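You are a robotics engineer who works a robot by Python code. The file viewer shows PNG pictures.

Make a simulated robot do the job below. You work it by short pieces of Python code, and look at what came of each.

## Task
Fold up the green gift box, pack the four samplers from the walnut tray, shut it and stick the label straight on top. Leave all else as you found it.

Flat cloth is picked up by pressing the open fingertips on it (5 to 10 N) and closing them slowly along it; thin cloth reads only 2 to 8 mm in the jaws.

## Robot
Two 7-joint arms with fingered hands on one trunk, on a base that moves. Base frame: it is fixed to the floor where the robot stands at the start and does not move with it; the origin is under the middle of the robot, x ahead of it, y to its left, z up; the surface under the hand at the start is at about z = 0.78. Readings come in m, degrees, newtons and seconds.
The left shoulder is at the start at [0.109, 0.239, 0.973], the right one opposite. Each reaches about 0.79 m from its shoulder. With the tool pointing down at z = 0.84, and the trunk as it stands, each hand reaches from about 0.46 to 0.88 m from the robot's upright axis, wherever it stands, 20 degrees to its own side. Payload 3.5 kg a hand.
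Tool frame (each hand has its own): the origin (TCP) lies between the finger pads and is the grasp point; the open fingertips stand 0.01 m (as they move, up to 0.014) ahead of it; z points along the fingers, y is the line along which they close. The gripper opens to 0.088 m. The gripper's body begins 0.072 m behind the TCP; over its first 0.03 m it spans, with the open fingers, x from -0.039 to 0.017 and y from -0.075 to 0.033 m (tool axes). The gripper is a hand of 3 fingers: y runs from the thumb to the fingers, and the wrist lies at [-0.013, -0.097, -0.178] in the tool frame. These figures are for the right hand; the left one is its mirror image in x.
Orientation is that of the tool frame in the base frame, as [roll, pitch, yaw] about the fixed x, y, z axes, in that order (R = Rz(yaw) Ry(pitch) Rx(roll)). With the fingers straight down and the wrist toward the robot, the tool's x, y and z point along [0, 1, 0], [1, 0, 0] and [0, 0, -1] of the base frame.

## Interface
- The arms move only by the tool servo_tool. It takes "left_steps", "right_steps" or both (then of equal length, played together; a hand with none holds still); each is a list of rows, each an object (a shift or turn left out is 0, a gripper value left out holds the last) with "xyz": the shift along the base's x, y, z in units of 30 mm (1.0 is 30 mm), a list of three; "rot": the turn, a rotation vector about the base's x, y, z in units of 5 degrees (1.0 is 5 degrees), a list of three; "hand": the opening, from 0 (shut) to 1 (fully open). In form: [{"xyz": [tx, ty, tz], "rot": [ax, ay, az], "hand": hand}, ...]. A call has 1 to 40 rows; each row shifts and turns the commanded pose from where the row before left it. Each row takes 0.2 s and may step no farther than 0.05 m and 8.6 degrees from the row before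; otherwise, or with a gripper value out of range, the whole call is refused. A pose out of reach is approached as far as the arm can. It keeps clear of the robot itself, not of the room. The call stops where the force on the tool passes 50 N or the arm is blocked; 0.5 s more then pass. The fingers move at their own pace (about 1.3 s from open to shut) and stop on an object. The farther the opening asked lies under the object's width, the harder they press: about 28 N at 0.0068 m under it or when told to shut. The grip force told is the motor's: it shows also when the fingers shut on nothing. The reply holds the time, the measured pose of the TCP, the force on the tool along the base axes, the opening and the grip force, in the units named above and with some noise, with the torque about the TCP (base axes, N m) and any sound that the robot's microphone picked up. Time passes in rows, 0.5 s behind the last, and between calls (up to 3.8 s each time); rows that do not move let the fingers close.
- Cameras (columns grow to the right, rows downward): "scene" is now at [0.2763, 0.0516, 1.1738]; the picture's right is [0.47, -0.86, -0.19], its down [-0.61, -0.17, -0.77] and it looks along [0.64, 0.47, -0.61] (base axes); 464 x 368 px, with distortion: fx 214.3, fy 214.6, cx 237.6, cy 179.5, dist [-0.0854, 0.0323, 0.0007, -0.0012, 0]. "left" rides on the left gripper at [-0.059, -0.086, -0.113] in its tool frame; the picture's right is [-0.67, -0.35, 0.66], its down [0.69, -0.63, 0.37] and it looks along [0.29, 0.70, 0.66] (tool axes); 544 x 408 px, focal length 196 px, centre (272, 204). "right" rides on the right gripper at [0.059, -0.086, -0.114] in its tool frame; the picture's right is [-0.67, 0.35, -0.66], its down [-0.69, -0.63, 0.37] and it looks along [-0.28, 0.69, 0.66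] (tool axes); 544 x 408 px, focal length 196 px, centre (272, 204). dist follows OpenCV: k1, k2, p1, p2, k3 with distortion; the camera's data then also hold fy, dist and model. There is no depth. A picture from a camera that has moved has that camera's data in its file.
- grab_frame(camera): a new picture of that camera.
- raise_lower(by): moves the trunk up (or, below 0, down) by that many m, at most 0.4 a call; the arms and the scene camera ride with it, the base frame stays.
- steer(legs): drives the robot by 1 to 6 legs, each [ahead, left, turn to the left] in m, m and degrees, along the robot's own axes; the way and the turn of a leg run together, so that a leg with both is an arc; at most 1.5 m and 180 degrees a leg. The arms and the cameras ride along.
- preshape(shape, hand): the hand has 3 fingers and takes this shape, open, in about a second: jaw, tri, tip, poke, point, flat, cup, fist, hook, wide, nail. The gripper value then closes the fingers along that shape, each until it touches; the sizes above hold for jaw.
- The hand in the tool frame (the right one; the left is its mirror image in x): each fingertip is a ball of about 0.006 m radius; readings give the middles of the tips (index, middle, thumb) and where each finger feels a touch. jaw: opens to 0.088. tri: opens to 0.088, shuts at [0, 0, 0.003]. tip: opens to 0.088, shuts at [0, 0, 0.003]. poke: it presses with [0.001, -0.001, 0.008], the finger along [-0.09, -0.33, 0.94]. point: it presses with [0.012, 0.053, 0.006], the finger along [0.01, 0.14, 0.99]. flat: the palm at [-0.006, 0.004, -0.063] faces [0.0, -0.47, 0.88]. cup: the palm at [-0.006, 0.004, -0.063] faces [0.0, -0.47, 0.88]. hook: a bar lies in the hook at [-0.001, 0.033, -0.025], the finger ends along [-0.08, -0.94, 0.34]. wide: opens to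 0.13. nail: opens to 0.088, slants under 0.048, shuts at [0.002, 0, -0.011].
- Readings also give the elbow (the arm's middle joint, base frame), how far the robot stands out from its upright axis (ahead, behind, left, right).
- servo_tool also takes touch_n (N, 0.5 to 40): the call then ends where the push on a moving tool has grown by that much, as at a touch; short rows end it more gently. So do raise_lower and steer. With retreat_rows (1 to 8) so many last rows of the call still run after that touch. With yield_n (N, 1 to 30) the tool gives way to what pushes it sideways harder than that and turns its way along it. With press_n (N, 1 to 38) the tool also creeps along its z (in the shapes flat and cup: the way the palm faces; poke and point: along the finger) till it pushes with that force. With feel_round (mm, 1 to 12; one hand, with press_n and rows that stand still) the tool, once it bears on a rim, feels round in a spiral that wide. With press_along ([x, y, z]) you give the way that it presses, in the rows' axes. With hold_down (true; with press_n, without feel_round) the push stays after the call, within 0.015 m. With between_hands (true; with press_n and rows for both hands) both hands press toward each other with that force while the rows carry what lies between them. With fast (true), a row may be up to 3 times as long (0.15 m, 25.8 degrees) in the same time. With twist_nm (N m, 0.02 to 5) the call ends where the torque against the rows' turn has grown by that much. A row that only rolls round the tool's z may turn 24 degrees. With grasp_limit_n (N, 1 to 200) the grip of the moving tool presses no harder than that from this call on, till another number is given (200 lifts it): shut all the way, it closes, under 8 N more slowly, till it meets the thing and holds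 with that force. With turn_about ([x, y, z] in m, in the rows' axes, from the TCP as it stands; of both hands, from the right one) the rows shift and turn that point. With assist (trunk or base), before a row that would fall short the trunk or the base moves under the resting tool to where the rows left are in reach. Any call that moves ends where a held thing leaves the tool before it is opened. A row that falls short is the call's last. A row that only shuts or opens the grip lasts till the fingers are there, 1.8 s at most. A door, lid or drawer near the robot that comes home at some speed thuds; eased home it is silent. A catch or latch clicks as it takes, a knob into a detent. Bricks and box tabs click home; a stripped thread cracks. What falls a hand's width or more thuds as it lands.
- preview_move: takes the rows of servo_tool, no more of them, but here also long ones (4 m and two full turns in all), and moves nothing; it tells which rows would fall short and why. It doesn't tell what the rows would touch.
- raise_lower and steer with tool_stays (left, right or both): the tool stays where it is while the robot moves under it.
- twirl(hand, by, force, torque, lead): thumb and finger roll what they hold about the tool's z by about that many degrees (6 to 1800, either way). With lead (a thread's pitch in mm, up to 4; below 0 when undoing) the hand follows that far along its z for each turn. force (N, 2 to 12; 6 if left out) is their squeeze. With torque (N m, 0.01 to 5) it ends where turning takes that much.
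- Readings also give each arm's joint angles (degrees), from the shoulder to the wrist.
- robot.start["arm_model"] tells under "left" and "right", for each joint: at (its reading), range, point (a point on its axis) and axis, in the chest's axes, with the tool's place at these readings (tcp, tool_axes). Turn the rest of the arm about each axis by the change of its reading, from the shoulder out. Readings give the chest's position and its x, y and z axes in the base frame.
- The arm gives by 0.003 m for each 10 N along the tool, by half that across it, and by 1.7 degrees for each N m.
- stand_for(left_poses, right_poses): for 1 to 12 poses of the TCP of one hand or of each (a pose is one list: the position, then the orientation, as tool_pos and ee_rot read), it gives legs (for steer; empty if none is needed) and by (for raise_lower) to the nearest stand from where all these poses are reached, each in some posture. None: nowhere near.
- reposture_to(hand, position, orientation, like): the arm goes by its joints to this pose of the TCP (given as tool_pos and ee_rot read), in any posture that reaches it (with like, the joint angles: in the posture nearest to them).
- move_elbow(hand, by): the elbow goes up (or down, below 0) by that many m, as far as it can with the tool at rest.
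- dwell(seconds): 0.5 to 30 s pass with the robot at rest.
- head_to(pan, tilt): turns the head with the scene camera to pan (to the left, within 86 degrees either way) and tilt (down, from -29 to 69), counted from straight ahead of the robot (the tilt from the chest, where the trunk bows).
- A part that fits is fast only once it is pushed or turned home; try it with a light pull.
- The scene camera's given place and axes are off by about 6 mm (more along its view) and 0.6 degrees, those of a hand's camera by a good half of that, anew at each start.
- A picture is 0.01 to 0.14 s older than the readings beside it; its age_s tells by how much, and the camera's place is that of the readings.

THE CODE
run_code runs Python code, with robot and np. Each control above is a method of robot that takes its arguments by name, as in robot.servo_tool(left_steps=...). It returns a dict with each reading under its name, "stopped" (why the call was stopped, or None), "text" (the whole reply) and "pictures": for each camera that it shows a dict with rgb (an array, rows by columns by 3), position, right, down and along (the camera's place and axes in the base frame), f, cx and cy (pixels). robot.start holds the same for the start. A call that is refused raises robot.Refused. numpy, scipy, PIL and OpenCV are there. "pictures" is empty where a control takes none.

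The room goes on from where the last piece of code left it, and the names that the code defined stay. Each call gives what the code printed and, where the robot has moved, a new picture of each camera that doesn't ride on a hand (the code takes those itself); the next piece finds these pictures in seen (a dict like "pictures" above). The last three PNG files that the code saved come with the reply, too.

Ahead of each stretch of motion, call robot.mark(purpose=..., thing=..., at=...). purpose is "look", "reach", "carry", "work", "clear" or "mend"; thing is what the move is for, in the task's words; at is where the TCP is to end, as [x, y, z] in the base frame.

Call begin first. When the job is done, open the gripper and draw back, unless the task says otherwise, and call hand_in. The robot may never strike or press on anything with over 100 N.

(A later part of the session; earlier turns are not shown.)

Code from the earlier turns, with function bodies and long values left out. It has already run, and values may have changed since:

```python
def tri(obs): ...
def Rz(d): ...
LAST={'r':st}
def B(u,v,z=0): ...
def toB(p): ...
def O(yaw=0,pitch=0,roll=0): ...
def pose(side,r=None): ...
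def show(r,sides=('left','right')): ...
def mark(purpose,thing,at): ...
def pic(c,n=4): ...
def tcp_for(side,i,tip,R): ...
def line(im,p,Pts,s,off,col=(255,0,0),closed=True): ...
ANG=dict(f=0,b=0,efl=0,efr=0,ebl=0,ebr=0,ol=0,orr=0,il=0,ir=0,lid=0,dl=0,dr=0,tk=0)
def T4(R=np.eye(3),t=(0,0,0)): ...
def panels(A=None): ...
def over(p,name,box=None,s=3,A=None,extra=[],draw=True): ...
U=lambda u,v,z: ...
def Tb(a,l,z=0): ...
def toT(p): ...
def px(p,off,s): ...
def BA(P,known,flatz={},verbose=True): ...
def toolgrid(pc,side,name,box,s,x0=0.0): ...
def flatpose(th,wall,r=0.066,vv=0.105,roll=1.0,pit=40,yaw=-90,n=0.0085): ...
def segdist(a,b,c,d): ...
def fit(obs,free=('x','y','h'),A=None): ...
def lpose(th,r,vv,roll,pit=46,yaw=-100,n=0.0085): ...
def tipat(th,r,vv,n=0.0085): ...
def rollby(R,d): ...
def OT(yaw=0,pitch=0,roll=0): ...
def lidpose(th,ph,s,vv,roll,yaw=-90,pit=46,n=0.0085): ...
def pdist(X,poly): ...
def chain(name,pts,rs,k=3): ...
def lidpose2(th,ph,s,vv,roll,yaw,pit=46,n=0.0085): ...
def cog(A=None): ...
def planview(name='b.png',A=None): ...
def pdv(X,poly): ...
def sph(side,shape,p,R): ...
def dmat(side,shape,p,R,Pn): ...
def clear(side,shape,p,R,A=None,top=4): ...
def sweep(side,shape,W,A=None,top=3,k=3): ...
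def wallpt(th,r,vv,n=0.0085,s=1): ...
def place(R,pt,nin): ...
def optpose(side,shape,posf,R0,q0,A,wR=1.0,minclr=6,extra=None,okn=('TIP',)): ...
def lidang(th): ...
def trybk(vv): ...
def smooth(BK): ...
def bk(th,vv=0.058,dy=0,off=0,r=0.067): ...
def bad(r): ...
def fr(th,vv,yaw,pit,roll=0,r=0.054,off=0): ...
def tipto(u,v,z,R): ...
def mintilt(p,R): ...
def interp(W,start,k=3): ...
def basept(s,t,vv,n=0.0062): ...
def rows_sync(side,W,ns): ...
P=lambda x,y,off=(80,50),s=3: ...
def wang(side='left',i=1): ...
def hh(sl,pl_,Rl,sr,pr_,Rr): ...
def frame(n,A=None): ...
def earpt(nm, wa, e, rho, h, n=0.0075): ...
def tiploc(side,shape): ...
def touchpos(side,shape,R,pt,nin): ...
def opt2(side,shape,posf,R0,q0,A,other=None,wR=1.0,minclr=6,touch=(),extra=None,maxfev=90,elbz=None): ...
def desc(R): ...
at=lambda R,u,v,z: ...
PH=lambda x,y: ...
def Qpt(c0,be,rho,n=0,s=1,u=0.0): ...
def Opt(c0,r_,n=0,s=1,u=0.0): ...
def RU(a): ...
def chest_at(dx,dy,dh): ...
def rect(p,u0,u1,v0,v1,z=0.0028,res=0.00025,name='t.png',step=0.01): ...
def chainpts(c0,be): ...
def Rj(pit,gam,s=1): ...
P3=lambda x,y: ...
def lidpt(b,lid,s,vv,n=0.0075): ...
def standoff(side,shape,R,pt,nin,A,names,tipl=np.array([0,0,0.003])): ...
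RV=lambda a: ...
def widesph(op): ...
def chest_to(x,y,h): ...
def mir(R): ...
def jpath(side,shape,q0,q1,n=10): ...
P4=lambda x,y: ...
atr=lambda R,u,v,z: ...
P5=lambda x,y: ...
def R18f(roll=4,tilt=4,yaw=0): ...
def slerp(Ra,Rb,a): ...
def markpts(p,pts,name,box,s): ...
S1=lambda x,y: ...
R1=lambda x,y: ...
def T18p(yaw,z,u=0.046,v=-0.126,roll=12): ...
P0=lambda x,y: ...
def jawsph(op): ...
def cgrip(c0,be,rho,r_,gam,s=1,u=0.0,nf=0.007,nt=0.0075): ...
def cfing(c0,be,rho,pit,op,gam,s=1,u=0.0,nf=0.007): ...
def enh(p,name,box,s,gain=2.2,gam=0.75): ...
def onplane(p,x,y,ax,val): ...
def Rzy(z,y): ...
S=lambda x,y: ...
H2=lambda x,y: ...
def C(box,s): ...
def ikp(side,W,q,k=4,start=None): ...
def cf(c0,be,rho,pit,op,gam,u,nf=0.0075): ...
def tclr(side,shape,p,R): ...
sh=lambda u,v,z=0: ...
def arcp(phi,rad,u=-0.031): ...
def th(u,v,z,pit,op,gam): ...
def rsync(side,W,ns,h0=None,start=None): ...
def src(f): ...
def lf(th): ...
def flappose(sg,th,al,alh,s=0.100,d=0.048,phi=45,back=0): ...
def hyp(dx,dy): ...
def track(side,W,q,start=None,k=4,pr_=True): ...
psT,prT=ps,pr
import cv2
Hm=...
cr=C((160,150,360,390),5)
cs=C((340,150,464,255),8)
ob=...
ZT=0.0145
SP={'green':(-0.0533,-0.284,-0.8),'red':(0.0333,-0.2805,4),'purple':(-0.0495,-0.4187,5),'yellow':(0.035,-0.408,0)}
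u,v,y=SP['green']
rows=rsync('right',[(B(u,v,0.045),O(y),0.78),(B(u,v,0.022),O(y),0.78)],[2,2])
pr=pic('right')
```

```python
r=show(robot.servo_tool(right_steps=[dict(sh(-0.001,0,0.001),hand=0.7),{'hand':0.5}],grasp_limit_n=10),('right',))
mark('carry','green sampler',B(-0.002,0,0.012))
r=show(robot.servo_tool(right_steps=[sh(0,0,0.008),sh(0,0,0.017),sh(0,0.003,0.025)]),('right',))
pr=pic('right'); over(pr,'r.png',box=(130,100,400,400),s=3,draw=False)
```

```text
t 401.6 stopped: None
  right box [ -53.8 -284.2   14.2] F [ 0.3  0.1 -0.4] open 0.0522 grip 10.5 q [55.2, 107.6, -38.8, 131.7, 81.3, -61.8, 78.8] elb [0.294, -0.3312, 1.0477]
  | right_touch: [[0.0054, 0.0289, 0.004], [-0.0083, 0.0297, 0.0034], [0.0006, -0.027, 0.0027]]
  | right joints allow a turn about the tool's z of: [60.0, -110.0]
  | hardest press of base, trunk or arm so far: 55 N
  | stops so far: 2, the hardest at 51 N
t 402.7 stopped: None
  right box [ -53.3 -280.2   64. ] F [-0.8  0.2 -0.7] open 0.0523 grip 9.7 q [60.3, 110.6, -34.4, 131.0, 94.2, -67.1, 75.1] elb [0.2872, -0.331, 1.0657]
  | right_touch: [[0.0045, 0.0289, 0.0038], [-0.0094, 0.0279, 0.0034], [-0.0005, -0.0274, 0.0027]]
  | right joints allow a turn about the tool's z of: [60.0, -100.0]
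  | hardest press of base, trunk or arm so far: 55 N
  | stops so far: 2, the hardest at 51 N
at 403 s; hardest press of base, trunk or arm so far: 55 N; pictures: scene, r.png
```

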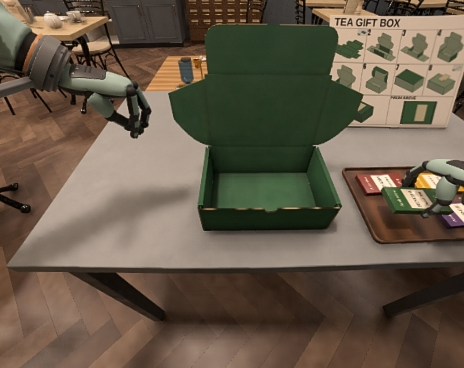

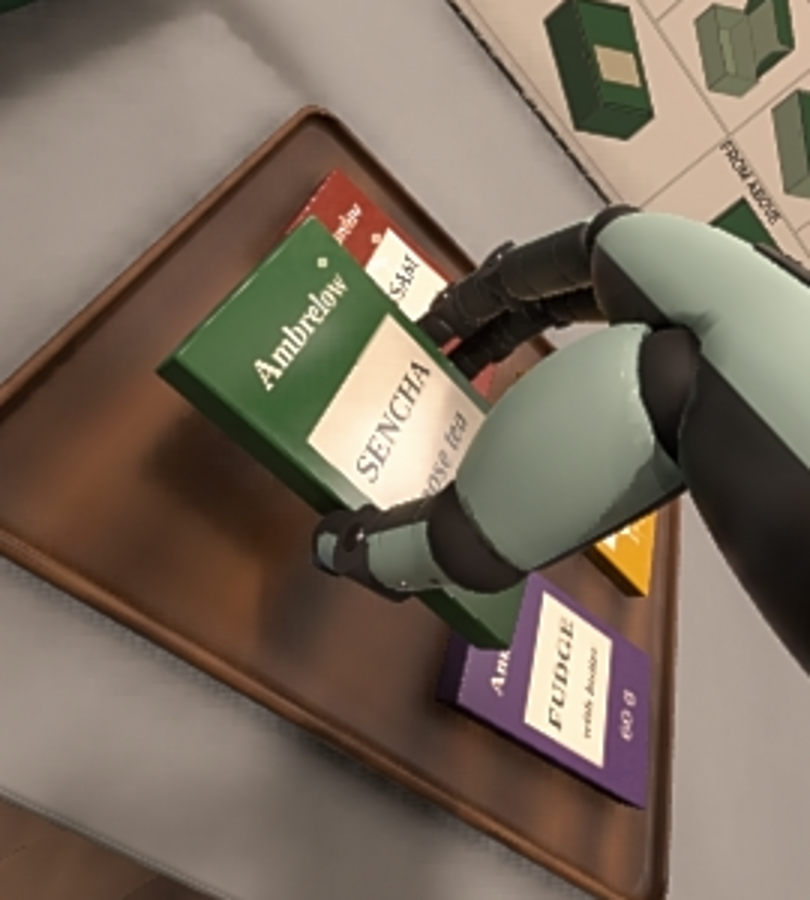

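```python
def carryW(z):
    return [(B(-0.04,-0.222,0.118),O(0)),(B(-0.012,-0.045,0.118),O(0)),(B(-0.003,0.002,0.088),O(0)),(B(-0.003,0.002,z+0.006),O(0))]
W=carryW(0.013)
sweep('right',0.75,W,top=3,k=2)
rows=rsync('right',W,[3,6,2,3])
print(robot.preview_move(right_steps=rows)['text'][:300])
```

```text
0 0.5 [ 66 101 -30 130 100 -84  82] e0.000 elb [-0.2  -0.94  0.25] idxTIP-table:82 midTIP-table:82 thbTIP-table:82
0 1.0 [ 75  92 -31 128 106 -98  89] e0.000 elb [-0.16 -0.93  0.23] idx1-dr:82 idx2-dr:82 idx0-dr:85
1 0.5 [  91   73  -43  126  107 -117  109] e0.000 elb [-0.07 -0.87  0.21] idxTIP-or:29 thbTIP-or:30 idxTIP-ir:31
1 1.0 [ 102   57  -53  119  107 -124  122] e0.000 elb [-0.01 -0.8   0.22] thbTIP-f:40 mid1-lid:45 idx1-lid:45
2 0.5 [ 102   52  -55  116  104 -124  123] e0.000 elb [-0.   -0.78  0.21] thbTIP-f:33 thb0-f:37 mid1-lid:40
2 1.0 [ 102   47  -57  114  101 -124  125] e0.000 elb [ 0.01 -0.76  0.2 ] thbTIP-f:31 thb0-f:33 mid1-lid:35
3 0.5 [  97   46  -58  115   94 -122  124] e0.000 elb [ 0.01 -0.76  0.17] thbTIP-f:30 thb0-f:31 thb1-f:32
3 1.0 [  93   45  -59  115   88 -120  123] e0.000 elb [ 0.   -0.76  0.15] idxTIP-base:7 midTIP-base:7 thbTIP-base:7
every row is in reach
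right fingertips at the last pose, as now bent (base frame): [[0.591, 0.217, 0.796], [0.594, 0.204, 0.796], [0.53, 0.2, 0.797]]
at 403 s; hardest press of base, trunk or arm so far: 55 N; pictures: scene
```

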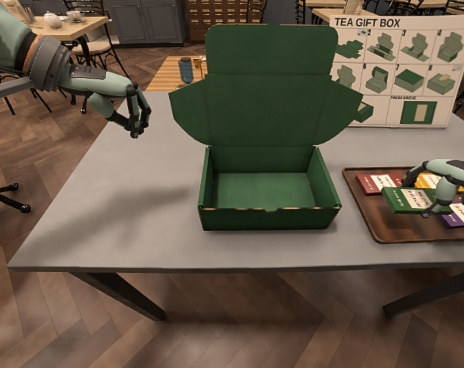

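```python
mark('carry','green sampler',B(-0.003,0.002,0.013))
r=show(robot.servo_tool(right_steps=rows),('right',))
if r['stopped'] is None:
    r=show(robot.servo_tool(right_steps=[sh(0,0,-0.002)]*5,touch_n=1.5),('right',))
pr=pic('right'); over(pr,'r.png',s=2,draw=False)
```

```text
t 406.0 stopped: None
  right box [-4.1  0.8 19.5] F [0.  0.1 0.6] open 0.0513 grip 9.9 q [95.2, 47.1, -62.5, 116.5, 88.0, -116.8, 124.0] elb [0.4852, -0.1086, 0.9451]
  | right_touch: [[0.0061, 0.0293, 0.0043], [-0.0092, 0.0284, 0.0027], [0.0002, -0.0275, 0.0027]]
  | right joints allow a turn about the tool's z of: [80.0, -150.0]
  | hardest press of base, trunk or arm so far: 55 N
  | stops so far: 2, the hardest at 51 N
t 407.5 stopped: stopped in row 5 (right hand): the force on the tool changed by as much as was asked; the commanded pose now lies on the row's line, as far along as the tool got
  right box [-2.6  2.3 11.4] F [ 0.6  0.7 -0.3] open 0.0517 grip 10.1 q [94.6, 46.7, -62.8, 116.1, 86.8, -116.3, 123.8] elb [0.4836, -0.1083, 0.9416]
  | right_touch: [[0.005, 0.0289, 0.004], [-0.0095, 0.0272, 0.0035], [-0.0004, -0.0271, 0.0027]]
  | right joints allow a turn about the tool's z of: [80.0, -150.0]
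  | hardest press of base, trunk or arm so far: 55 N
  | stops so far: 2, the hardest at 51 N
  | stopped in row 5 (right hand): the force on the tool changed by as much as was asked; the commanded pose now lies on the row's line, as far along as the tool got
at 408 s; hardest press of base, trunk or arm so far: 55 N; pictures: scene, r.png
```

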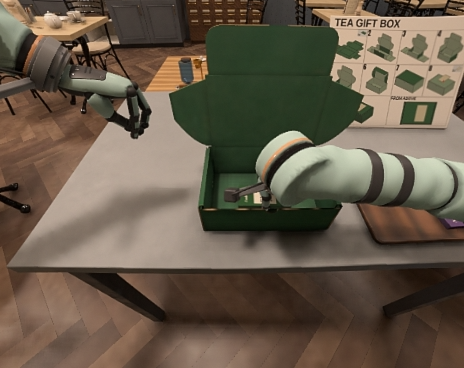

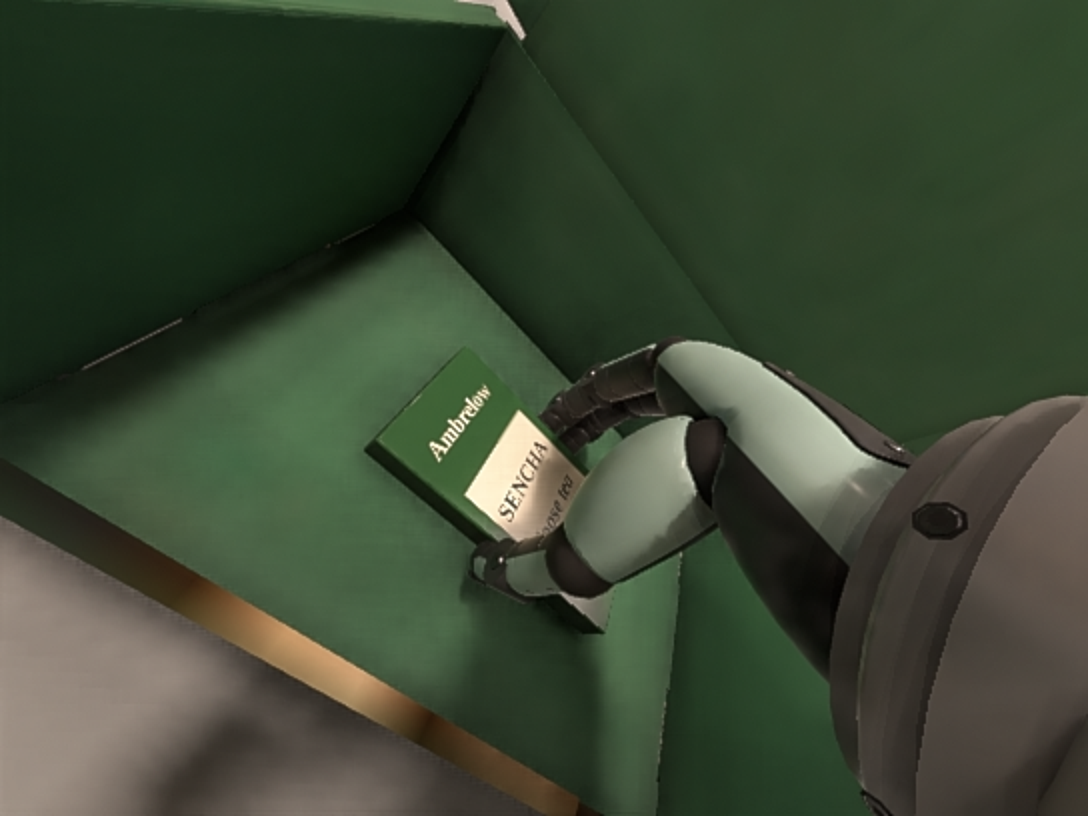

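```python
for a in [(40,168),(300,160),(520,155),(40,145),(520,132)]: print(onplane(psT,*cs(*a),2,0.004),onplane(psT,*cs(*a),2,0.012))
def backW(u,v,y): return [(B(-0.003,0.0,0.09),O(0),0.78),(B(-0.006,-0.05,0.115),O(0),0.78),(B(min(u,0.0)*0.6,-0.19,0.115),O(y/2),0.78),(B(u,v,0.06),O(y),0.78)]
sweep('right',0.78,backW(*SP['red'])+[(B(0.0333,-0.2805,0.013),O(4))],top=2,k=2)
```

```text
[  80.6 -207.7    4. ] [  72.8 -202.    12. ]
[  84.9 -294.2    4. ] [  77.  -286.6   12. ]
[  87.9 -369.5    4. ] [  79.9 -360.3   12. ]
[  90.7 -211.2    4. ] [  82.6 -205.4   12. ]
[  98.4 -375.3    4. ] [  90.2 -365.9   12. ]
0 0.5 [  99   48  -61  115   93 -119  124] e0.000 elb [ 0.01 -0.76  0.19] thbTIP-f:29 thb0-f:30
0 1.0 [ 104   49  -60  114  100 -121  124] e0.000 elb [ 0.01 -0.76  0.21] thbTIP-f:30 thb0-f:33
1 0.5 [ 104   54  -57  116  103 -121  122] e0.000 elb [-0.   -0.78  0.22] thbTIP-f:34 mid1-lid:36
1 1.0 [ 103   58  -55  118  105 -120  119] e0.000 elb [-0.02 -0.8   0.22] mid1-lid:38 idx1-lid:38
2 0.5 [  94   70  -47  122  103 -114  106] e0.000 elb [-0.06 -0.86  0.21] thbTIP-or:25 idxTIP-ir:25
2 1.0 [  83   81  -37  121  103 -104   90] e0.000 elb [-0.11 -0.9   0.21] idx1-dr:34 idx2-dr:35
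3 0.5 [ 72  84 -32 117  97 -93  76] e0.000 elb [-0.14 -0.92  0.2 ] idx2-dr:49 idxroot-dr:54
3 1.0 [ 63  86 -29 111  94 -83  63] e0.000 elb [-0.16 -0.93  0.19] idxTIP-table:51 midTIP-table:51
4 0.5 [ 60  85 -29 111  90 -80  63] e0.000 elb [-0.16 -0.93  0.18] idxTIP-table:27 midTIP-table:27
4 1.0 [ 57  84 -30 111  87 -77  63] e0.000 elb [-0.16 -0.93  0.17] idxTIP-table:4 midTIP-table:4
at 408 s; hardest press of base, trunk or arm so far: 55 N; pictures: none, as the robot has not moved
```

```python
def release_and_go(name,op=0.76):
    u,v,y=SP[name]
    mark('clear',prev+' sampler',B(-0.003,0,0.09))
    p,R=pose('right')
    W=[(p+[0,0,0.001],R,0.7),(p+[0,0,0.002],R,op),(B(-0.003,0.0,0.092),O(0),op)]
    n=int(np.ceil((0.092-toB(p)[2])/0.028))
    rows=rsync('right',W,[1,1,n])
    W2=[(B(-0.006,-0.05,0.116),O(0),op),(B(min(u,0.0)*0.4,-0.19,0.116),O(y/2),op),(B(u,v,0.055),O(y),op)]
    n2=int(np.ceil(np.linalg.norm(W2[2][0]-W2[1][0])/0.033))
    rows2=rsync('right',W2,[2,4,n2],h0=op,start=W[-1][:2])
    r=show(robot.servo_tool(right_steps=rows),('right',))
    if r['stopped']: return r
    mark('reach',name+' sampler',B(u,v,0.013))
    return show(robot.servo_tool(right_steps=rows2),('right',))
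prev='green'
r=release_and_go('red')
ps=pic('scene');pr=pic('right')
def drawS(p,names,fn,box,s):
    ex=[]
    for n in names:
        u,v,y=SP[n]
        for a,b in [(1,1),(1,-1),(-1,1),(-1,-1)]: ex.append(B(*(np.array([u,v,0.0145])+Rz(y)@[a*0.0275,b*0.054,0])))
    over(p,fn,box=box,s=s,extra=ex,draw=True,A=ANG)
drawS(pr,['red','purple','yellow'],'r.png',(130,100,400,400),3); over(ps,'s.png',box=(160,110,464,260),s=4,draw=False)
```

```text
t 408.9 stopped: None
  right box [-2.  -2.5 93.1] F [ 0.3  0.9 -0.3] open 0.069 grip 0.0 q [105.1, 50.3, -60.1, 115.1, 101.1, -120.4, 124.2] elb [0.4829, -0.1099, 1.0006]
  | right joints allow a turn about the tool's z of: [80.0, -130.0]
  | hardest press of base, trunk or arm so far: 55 N
  | stops so far: 2, the hardest at 51 N
t 411.5 stopped: None
  right box [  32.8 -283.2   55.7] F [0.4 0.1 0.5] open 0.069 grip 0.1 q [64.0, 89.0, -31.1, 111.5, 94.7, -79.8, 62.8] elb [0.3566, -0.3098, 0.9799]
  | right joints allow a turn about the tool's z of: [70.0, -100.0]
  | hardest press of base, trunk or arm so far: 55 N
  | stops so far: 2, the hardest at 51 N
Traceback (most recent call last):
  File "code232", line 24, in drawS
    over(p,fn,box=box,s=s,extra=ex,draw=True,A=ANG)
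    ~~~~^^^^^^^^^^^^^^^^^^^^^^^^^^^^^^^^^^^^^^^^^^^
  File "code19", line 35, in over
    for pp in extra: line(im,p,pp,s,np.array(box[:2]),(0,255,255))
                     ~~~~^^^^^^^^^^^^^^^^^^^^^^^^^^^^^^^^^^^^^^^^^
  File "code19", line 5, in line
    seg=np.linspace(Pts[i],Pts[(i+1)%n],12); uv=(proj(p,seg)-off+0.5)*s
                                                 ~~~~^^^^^^^
  File "code2", line 6, in proj
    P=np.asarray(P,float); d=P-np.asarray(p['position'])
                             ~^~~~~~~~~~~~~~~~~~~~~~~~~~
ValueError: operands could not be broadcast together with shapes (12,) (3,)
at 411 s; hardest press of base, trunk or arm so far: 55 N; pictures: scene
```

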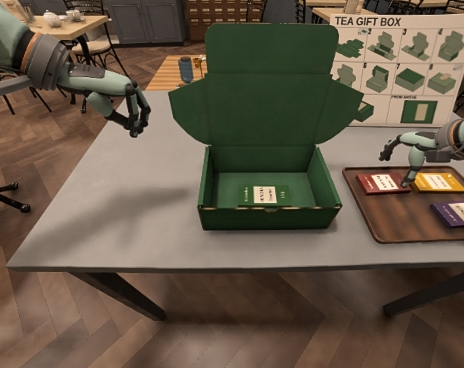

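```python
def rectS(u,v,y,z=0.0145): return np.array([B(*(np.array([u,v,z])+Rz(y)@[a*0.0275,b*0.054,0])) for a,b in [(1,1),(1,-1),(-1,-1),(-1,1)]])
def drawS(p,names,fn,box,s): over(p,fn,box=box,s=s,extra=[rectS(*SP[n]) for n in names],draw=True,A=ANG)
drawS(pr,['red','purple','yellow'],'r.png',(130,100,400,400),3); drawS(ps,['red','purple','yellow'],'s.png',(190,130,464,260),4)
```

```text
at 411 s; hardest press of base, trunk or arm so far: 55 N; pictures: r.png, s.png
```

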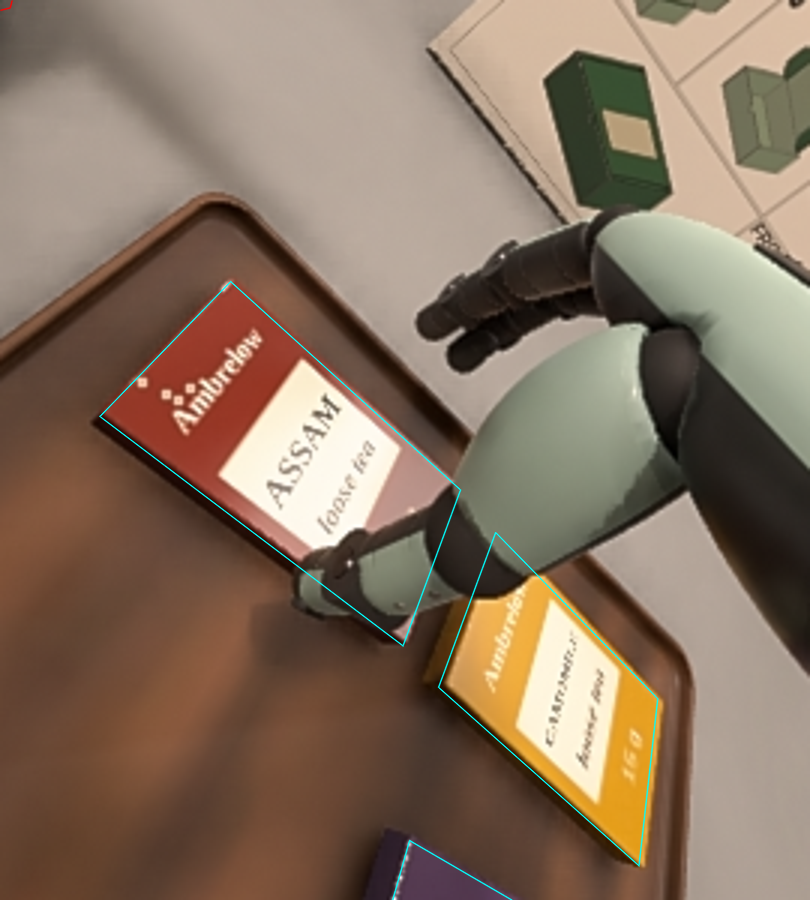

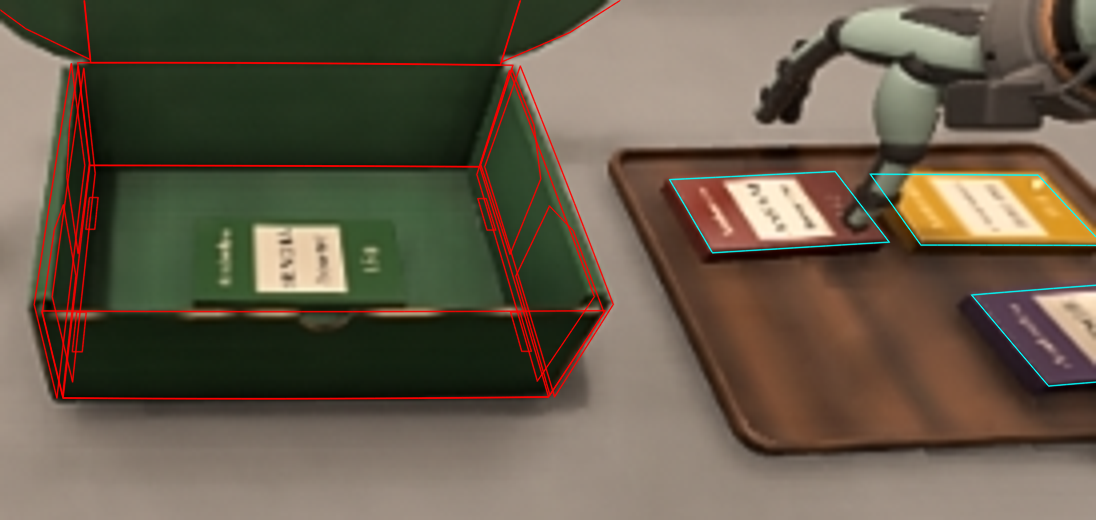

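```python
def pick(name):
    u,v,y=SP[name]
    mark('reach',name+' sampler',B(u,v,0.014))
    rows=rsync('right',[(B(u-0.001,v,0.022),O(y),None),(B(u-0.001,v,0.0140),O(y),None)],[2,2])
    r=show(robot.servo_tool(right_steps=rows),('right',))
    if r['stopped'] or r['right_force'][2]>4 : return False
    z=toB(pose('right')[0])[2]
    r=show(robot.servo_tool(right_steps=[dict(sh(0,0,0.0140-z),hand=0.7),{'hand':0.5}],grasp_limit_n=10),('right',))
    return 0.049<r['right_opening']<0.057
def carry(name,z):
    u,v,y=SP[name]; p,R=pose('right')
    mark('carry',name+' sampler',B(-0.003,0.002,z))
    W=[(p+[0,0,0.008],R),(p+[0,0,0.045],R),(B(-0.012+0.3*min(u,0),-0.222,0.118),O(0)),(B(-0.008,-0.045,0.118),O(0)),(B(-0.003,0.002,0.09),O(0)),(B(-0.003,0.002,z+0.005),O(0))]
    n=int(np.ceil(np.linalg.norm(W[2][0]-W[1][0])/0.032))
    r=show(robot.servo_tool(right_steps=rsync('right',W,[1,2,n,6,2,3])),('right',))
    if r['stopped']: return r
    return show(robot.servo_tool(right_steps=[sh(0,0,-0.002)]*5,touch_n=1.5),('right',))
ok=pick('red'); print(ok)
if ok: r=carry('red',0.023)
pr=pic('right'); over(pr,'r.png',box=(130,100,400,400),s=3,draw=False)
```

```text
t 412.8 stopped: None
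  right box [  32.3 -279.4   13. ] F [-0.2  0.9 -0.3] open 0.069 grip 0.1 q [58.9, 87.0, -32.2, 112.7, 86.9, -74.6, 62.9] elb [0.3549, -0.3065, 0.9671]
  | right joints allow a turn about the tool's z of: [70.0, -110.0]
  | hardest press of base, trunk or arm so far: 55 N
  | stops so far: 2, the hardest at 51 N
t 413.8 stopped: None
  right box [  32.3 -280.2   15.3] F [ 0.5 -0.8  0.2] open 0.0519 grip 9.8 q [58.9, 87.1, -32.2, 112.9, 87.0, -74.7, 63.2] elb [0.3565, -0.3079, 0.9635]
  | right_touch: [[0.0051, 0.0278, 0.0036], [-0.009, 0.0281, 0.0034], [-0.0007, -0.0287, 0.0027]]
  | right joints allow a turn about the tool's z of: [70.0, -110.0]
  | hardest press of base, trunk or arm so far: 55 N
  | stops so far: 2, the hardest at 51 N
True
t 417.6 stopped: None
  right box [-2.2  2.8 25.8] F [-0.7 -0.7  0. ] open 0.0497 grip 9.8 q [96.2, 46.9, -61.6, 116.0, 89.9, -117.9, 124.0] elb [0.4838, -0.1095, 0.9482]
  | right_touch: [[0.0043, 0.0283, 0.0025], [-0.009, 0.0276, 0.0029], [-0.001, -0.028, 0.0025]]
  | right joints allow a turn about the tool's z of: [80.0, -150.0]
  | hardest press of base, trunk or arm so far: 55 N
  | stops so far: 2, the hardest at 51 N
t 418.7 stopped: stopped in row 3 (right hand): the force on the tool changed by as much as was asked; the commanded pose now lies on the row's line, as far along as the tool got
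  right box [-1.7  2.1 24.2] F [-0.2 -0.3 -0.7] open 0.0497 grip 9.9 q [96.0, 46.9, -61.6, 115.9, 89.7, -117.7, 123.7] elb [0.4819, -0.1079, 0.9487]
  | right_touch: [[0.0049, 0.0279, 0.0033], [-0.0079, 0.0272, 0.003], [0.0002, -0.0282, 0.003]]
  | right joints allow a turn about the tool's z of: [80.0, -150.0]
  | hardest press of base, trunk or arm so far: 55 N
  | stops so far: 2, the hardest at 51 N
  | stopped in row 3 (right hand): the force on the tool changed by as much as was asked; the commanded pose now lies on the row's line, as far along as the tool got
at 419 s; hardest press of base, trunk or arm so far: 55 N; pictures: scene, r.png
```

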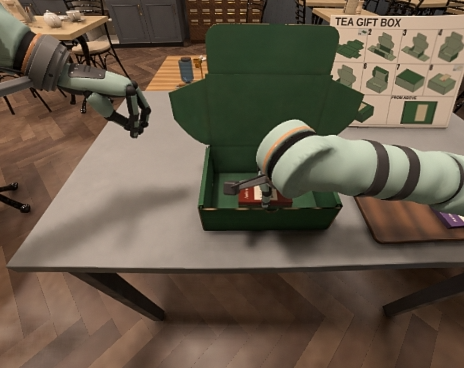

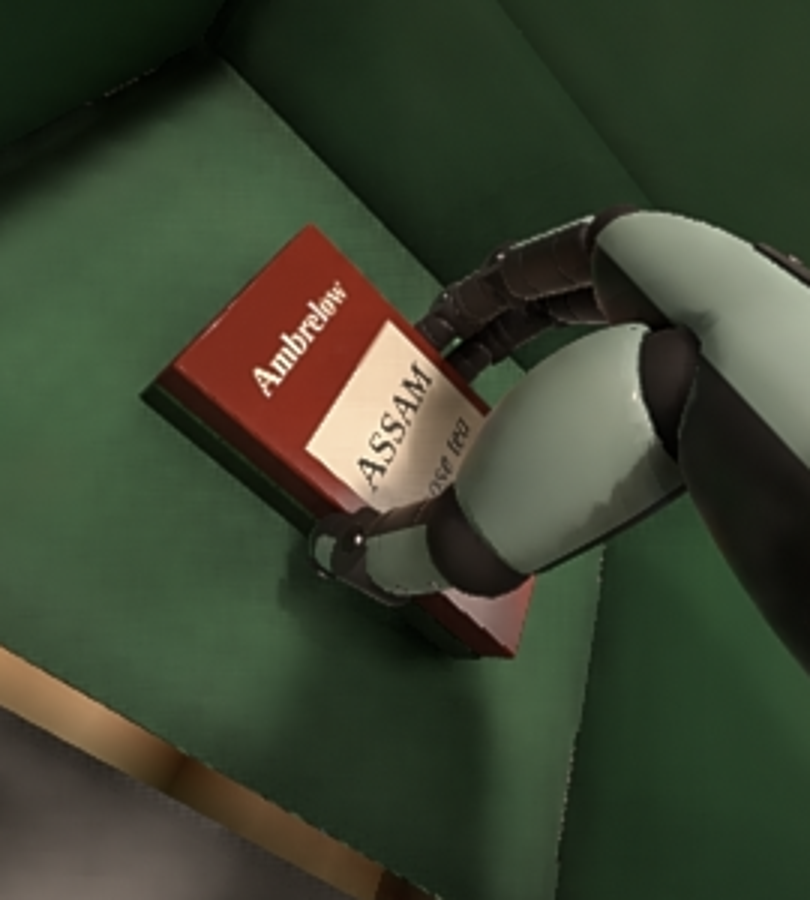

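```python
prev='red'
r=release_and_go('purple')
ps=pic('scene');pr=pic('right')
drawS(pr,['purple','yellow'],'r.png',(130,100,400,400),3); drawS(ps,['purple','yellow'],'s.png',(190,130,464,260),4)
```

```text
t 420.2 stopped: None
  right box [-4.6  2.5 91.9] F [0.1 0.1 0.6] open 0.0666 grip 0.1 q [105.3, 49.6, -60.0, 115.2, 101.4, -121.2, 125.2] elb [0.4847, -0.1081, 1.0002]
  | right joints allow a turn about the tool's z of: [80.0, -140.0]
  | hardest press of base, trunk or arm so far: 55 N
  | stops so far: 2, the hardest at 51 N
t 423.5 stopped: None
  right box [ -49.5 -419.1   56.6] F [-0.2 -0.2  0.3] open 0.0666 grip 0.1 q [55.1, 125.5, -50.9, 112.2, 120.1, -35.0, 15.8] elb [0.2373, -0.3182, 1.113]
  | right joints allow a turn about the tool's z of: [120.0, -50.0]
  | hardest press of base, trunk or arm so far: 55 N
  | stops so far: 2, the hardest at 51 N
at 424 s; hardest press of base, trunk or arm so far: 55 N; pictures: scene, r.png, s.png
```

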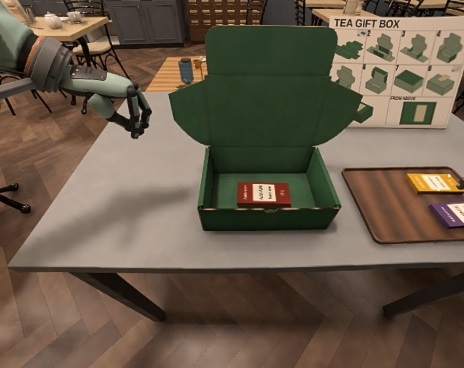

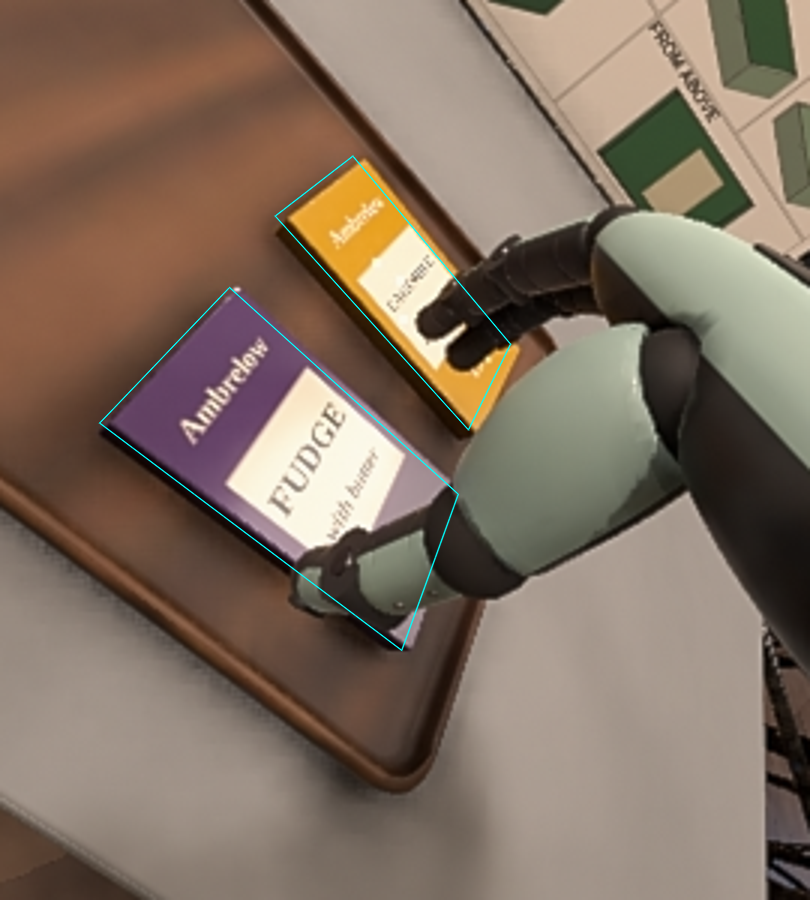

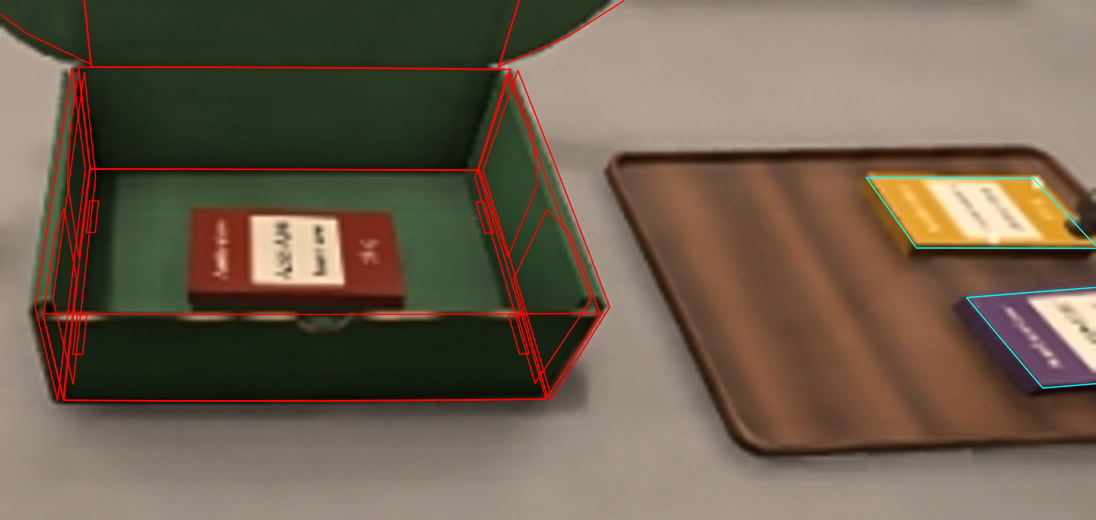

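```python
SP['purple']=(-0.048,-0.4205,5); SP['yellow']=(0.0365,-0.411,0)
ok=pick('purple'); print(ok)
if ok: r=carry('purple',0.037)
pr=pic('right'); over(pr,'r.png',box=(130,100,400,400),s=3,draw=False)
```

```text
t 424.9 stopped: None
  right box [ -49.2 -420.4   14.2] F [-1.   0.3 -0.8] open 0.0666 grip 0.1 q [51.4, 121.8, -52.9, 112.1, 112.0, -28.6, 17.2] elb [0.2517, -0.3244, 1.1019]
  | right joints allow a turn about the tool's z of: [0.0, 0.0]
  | hardest press of base, trunk or arm so far: 55 N
  | stops so far: 2, the hardest at 51 N
t 426.4 stopped: None
  right box [ -50.5 -420.2   13.4] F [ 0.  -0.3  1.3] open 0.0543 grip 10.2 q [51.3, 121.7, -52.8, 112.2, 111.5, -28.6, 17.7] elb [0.2541, -0.3234, 1.103]
  | right_touch: [[0.005, 0.0284, 0.0036], [-0.0082, 0.0289, 0.0054], [0.0005, -0.0275, 0.0025]]
  | right joints allow a turn about the tool's z of: [0.0, 0.0]
  | hardest press of base, trunk or arm so far: 55 N
  | stops so far: 2, the hardest at 51 N
True
t 431.2 stopped: None
  right box [-3.2  3.7 41.9] F [-0.5  0.3 -0.5] open 0.0533 grip 10.0 q [97.2, 46.9, -59.4, 115.8, 93.2, -120.3, 124.0] elb [0.4841, -0.1048, 0.9541]
  | right_touch: [[0.0053, 0.028, 0.0023], [-0.0092, 0.0287, 0.0038], [-0.0003, -0.0282, 0.0027]]
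  | right joints allow a turn about the tool's z of: [80.0, -140.0]
  | hardest press of base, trunk or arm so far: 55 N
  | stops so far: 2, the hardest at 51 N
t 432.7 stopped: stopped in row 5 (right hand): the force on the tool changed by as much as was asked; the commanded pose now lies on the row's line, as far along as the tool got
  right box [-2.5  2.9 35.5] F [-0.3  0.1  0. ] open 0.0527 grip 10.5 q [96.4, 46.9, -59.7, 116.0, 92.1, -119.8, 123.8] elb [0.4877, -0.1077, 0.951]
  | right_touch: [[0.0045, 0.0287, 0.0035], [-0.0095, 0.028, 0.0027], [0.0, -0.0279, 0.0033]]
  | right joints allow a turn about the tool's z of: [80.0, -150.0]
  | hardest press of base, trunk or arm so far: 55 N
  | stops so far: 2, the hardest at 51 N
  | stopped in row 5 (right hand): the force on the tool changed by as much as was asked; the commanded pose now lies on the row's line, as far along as the tool got
at 433 s; hardest press of base, trunk or arm so far: 55 N; pictures: scene, r.png
```

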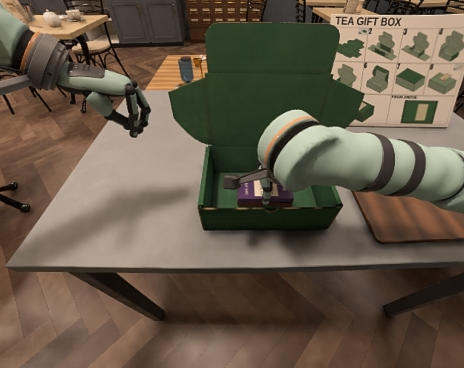

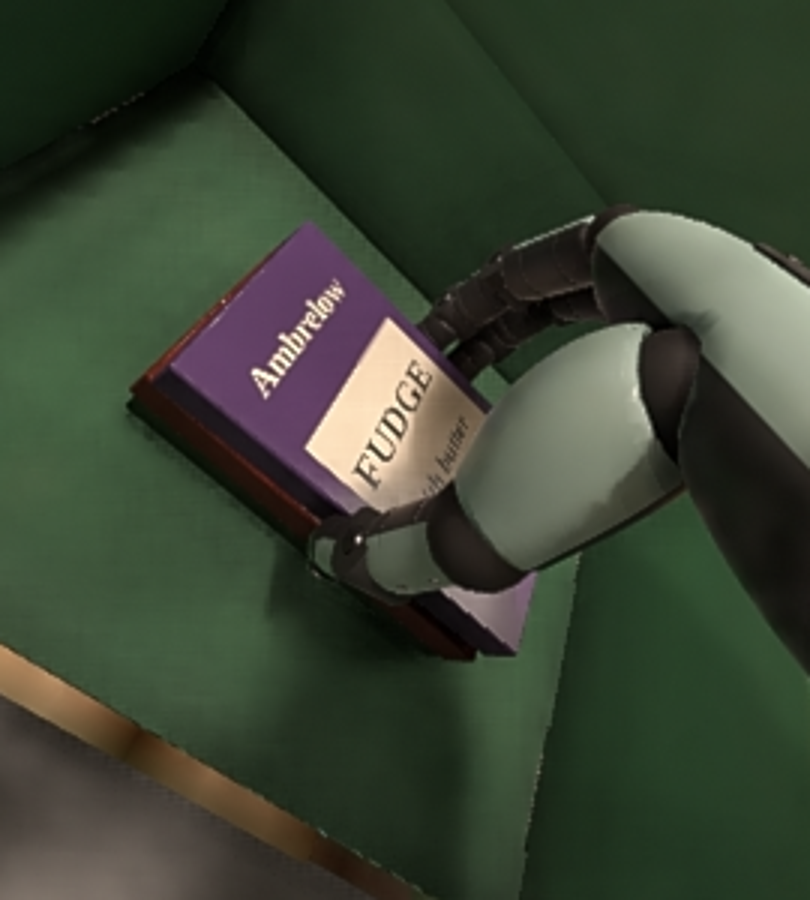

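```python
prev='purple'
r=release_and_go('yellow')
ps=pic('scene');pr=pic('right')
drawS(pr,['yellow'],'r.png',(130,100,400,400),3); drawS(ps,['yellow'],'s.png',(190,130,464,260),4)
```

```text
t 434.1 stopped: None
  right box [-2.6 -2.4 90.9] F [-0.7  0.4 -0.9] open 0.0682 grip 0.1 q [104.5, 49.3, -58.8, 114.9, 101.9, -123.0, 125.2] elb [0.4896, -0.1049, 0.9935]
  | right joints allow a turn about the tool's z of: [80.0, -130.0]
  | hardest press of base, trunk or arm so far: 55 N
  | stops so far: 2, the hardest at 51 N
t 437.4 stopped: None
  right box [  38.  -411.7   54.4] F [ 0.   0.  -0.6] open 0.0682 grip 0.0 q [45.8, 96.3, -18.8, 95.6, 102.5, -67.7, 38.7] elb [0.3187, -0.3325, 0.9981]
  | right joints allow a turn about the tool's z of: [90.0, -90.0]
  | hardest press of base, trunk or arm so far: 55 N
  | stops so far: 2, the hardest at 51 N
at 437 s; hardest press of base, trunk or arm so far: 55 N; pictures: scene, r.png, s.png
```

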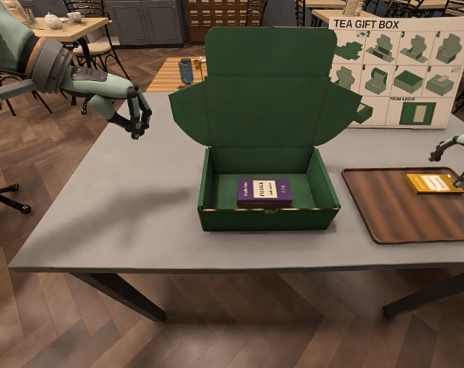

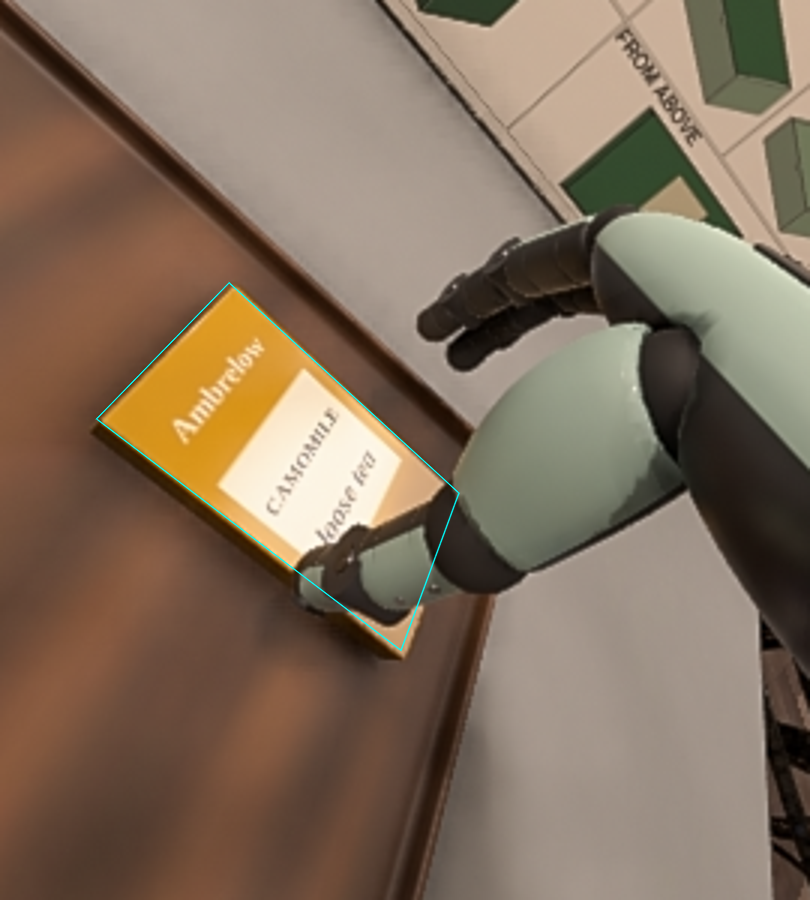

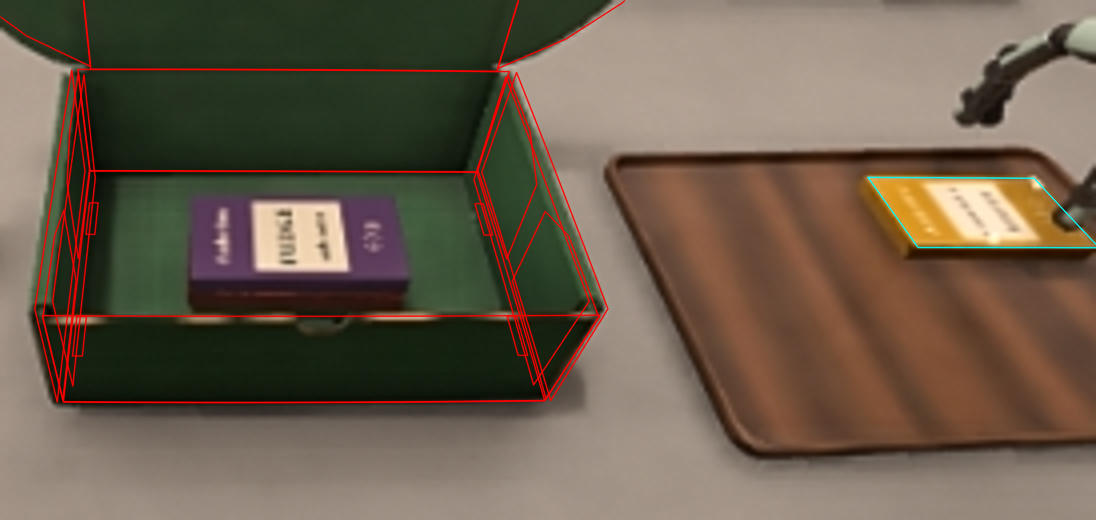

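```python
ok=pick('yellow'); print(ok)
if ok: r=carry('yellow',0.048)
pr=pic('right'); over(pr,'r.png',s=2,draw=False)
```

```text
t 439.1 stopped: None
  right box [  33.9 -410.8   15.7] F [0.6 0.6 0.9] open 0.0682 grip 0.0 q [40.6, 95.0, -19.4, 97.0, 97.5, -61.2, 38.6] elb [0.314, -0.3336, 0.9875]
  | right joints allow a turn about the tool's z of: [90.0, -100.0]
  | hardest press of base, trunk or arm so far: 55 N
  | stops so far: 2, the hardest at 51 N
t 440.7 stopped: None
  right box [  32.6 -410.1   14.5] F [ 0.6  0.2 -0.3] open 0.0508 grip 9.6 q [40.6, 94.9, -19.4, 97.1, 97.4, -61.2, 38.7] elb [0.3131, -0.3324, 0.9853]
  | right_touch: [[0.0048, 0.027, 0.0024], [-0.0084, 0.0269, 0.0027], [-0.0005, -0.0288, 0.0031]]
  | right joints allow a turn about the tool's z of: [90.0, -100.0]
  | hardest press of base, trunk or arm so far: 55 N
  | stops so far: 2, the hardest at 51 N
True
t 445.5 stopped: None
  right box [-1.6  4.1 52.1] F [ 1.  -0.3 -0.2] open 0.0505 grip 9.3 q [98.6, 47.1, -59.1, 115.6, 95.0, -121.7, 125.0] elb [0.4862, -0.1054, 0.9608]
  | right_touch: [[0.0056, 0.0271, 0.0025], [-0.0088, 0.0273, 0.0028], [-0.0005, -0.028, 0.0033]]
  | right joints allow a turn about the tool's z of: [80.0, -140.0]
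  | hardest press of base, trunk or arm so far: 55 N
  | stops so far: 2, the hardest at 51 N
t 446.7 stopped: stopped in row 4 (right hand): the force on the tool changed by as much as was asked; the commanded pose now lies on the row's line, as far along as the tool got
  right box [-2.8  2.4 49.3] F [-0.1  0.7 -0.4] open 0.0509 grip 10.2 q [98.2, 47.1, -59.2, 115.8, 94.4, -121.5, 125.0] elb [0.488, -0.1072, 0.9605]
  | right_touch: [[0.0039, 0.0278, 0.0035], [-0.0089, 0.0265, 0.0029], [0.0009, -0.0276, 0.0027]]
  | right joints allow a turn about the tool's z of: [80.0, -140.0]
  | hardest press of base, trunk or arm so far: 55 N
  | stops so far: 2, the hardest at 51 N
  | stopped in row 4 (right hand): the force on the tool changed by as much as was asked; the commanded pose now lies on the row's line, as far along as the tool got
at 447 s; hardest press of base, trunk or arm so far: 55 N; pictures: scene, r.png
```

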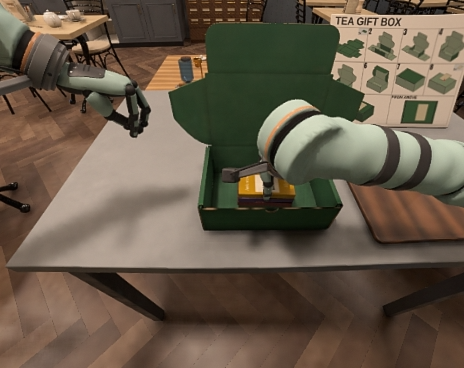

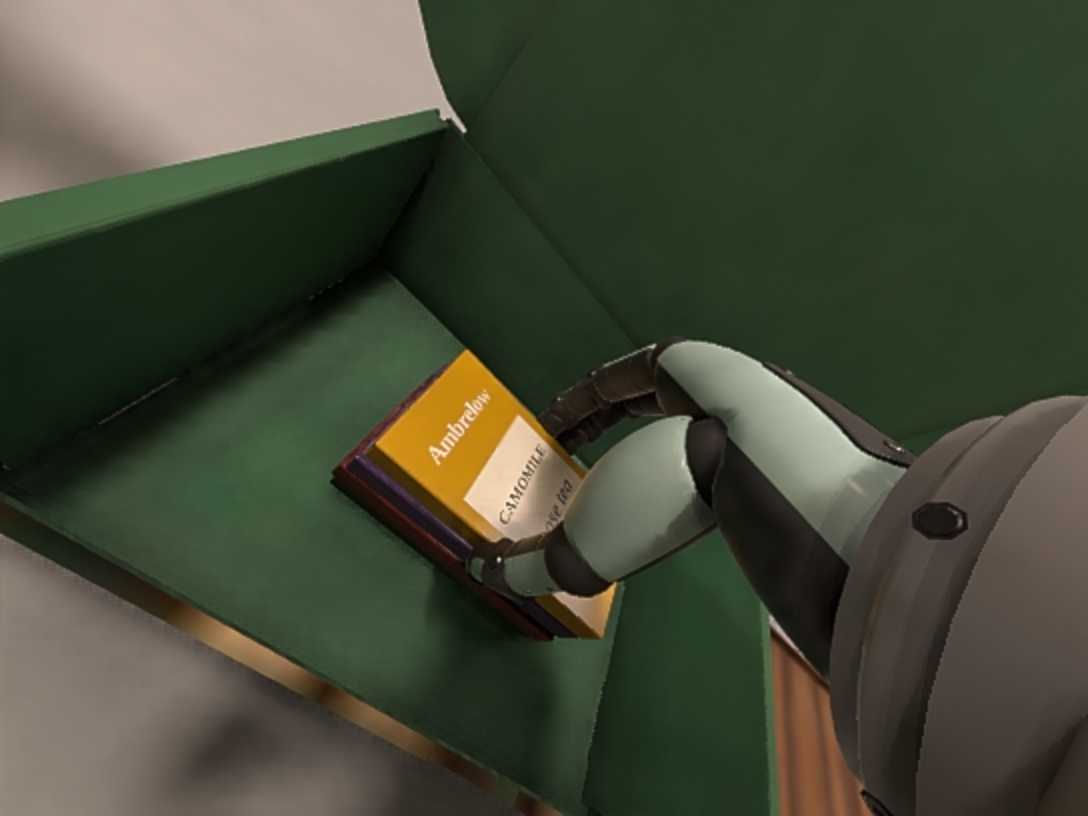

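```python
prY=pr; pl=pic('left'); ps=pic('scene')
over(pl,'l.png',s=2,A=ANG); over(prY,'r.png',s=2,A=ANG); over(psT,'s.png',box=(160,10,380,240),s=5,A=ANG)
```

```text
at 447 s; hardest press of base, trunk or arm so far: 55 N; pictures: l.png, r.png, s.png
```

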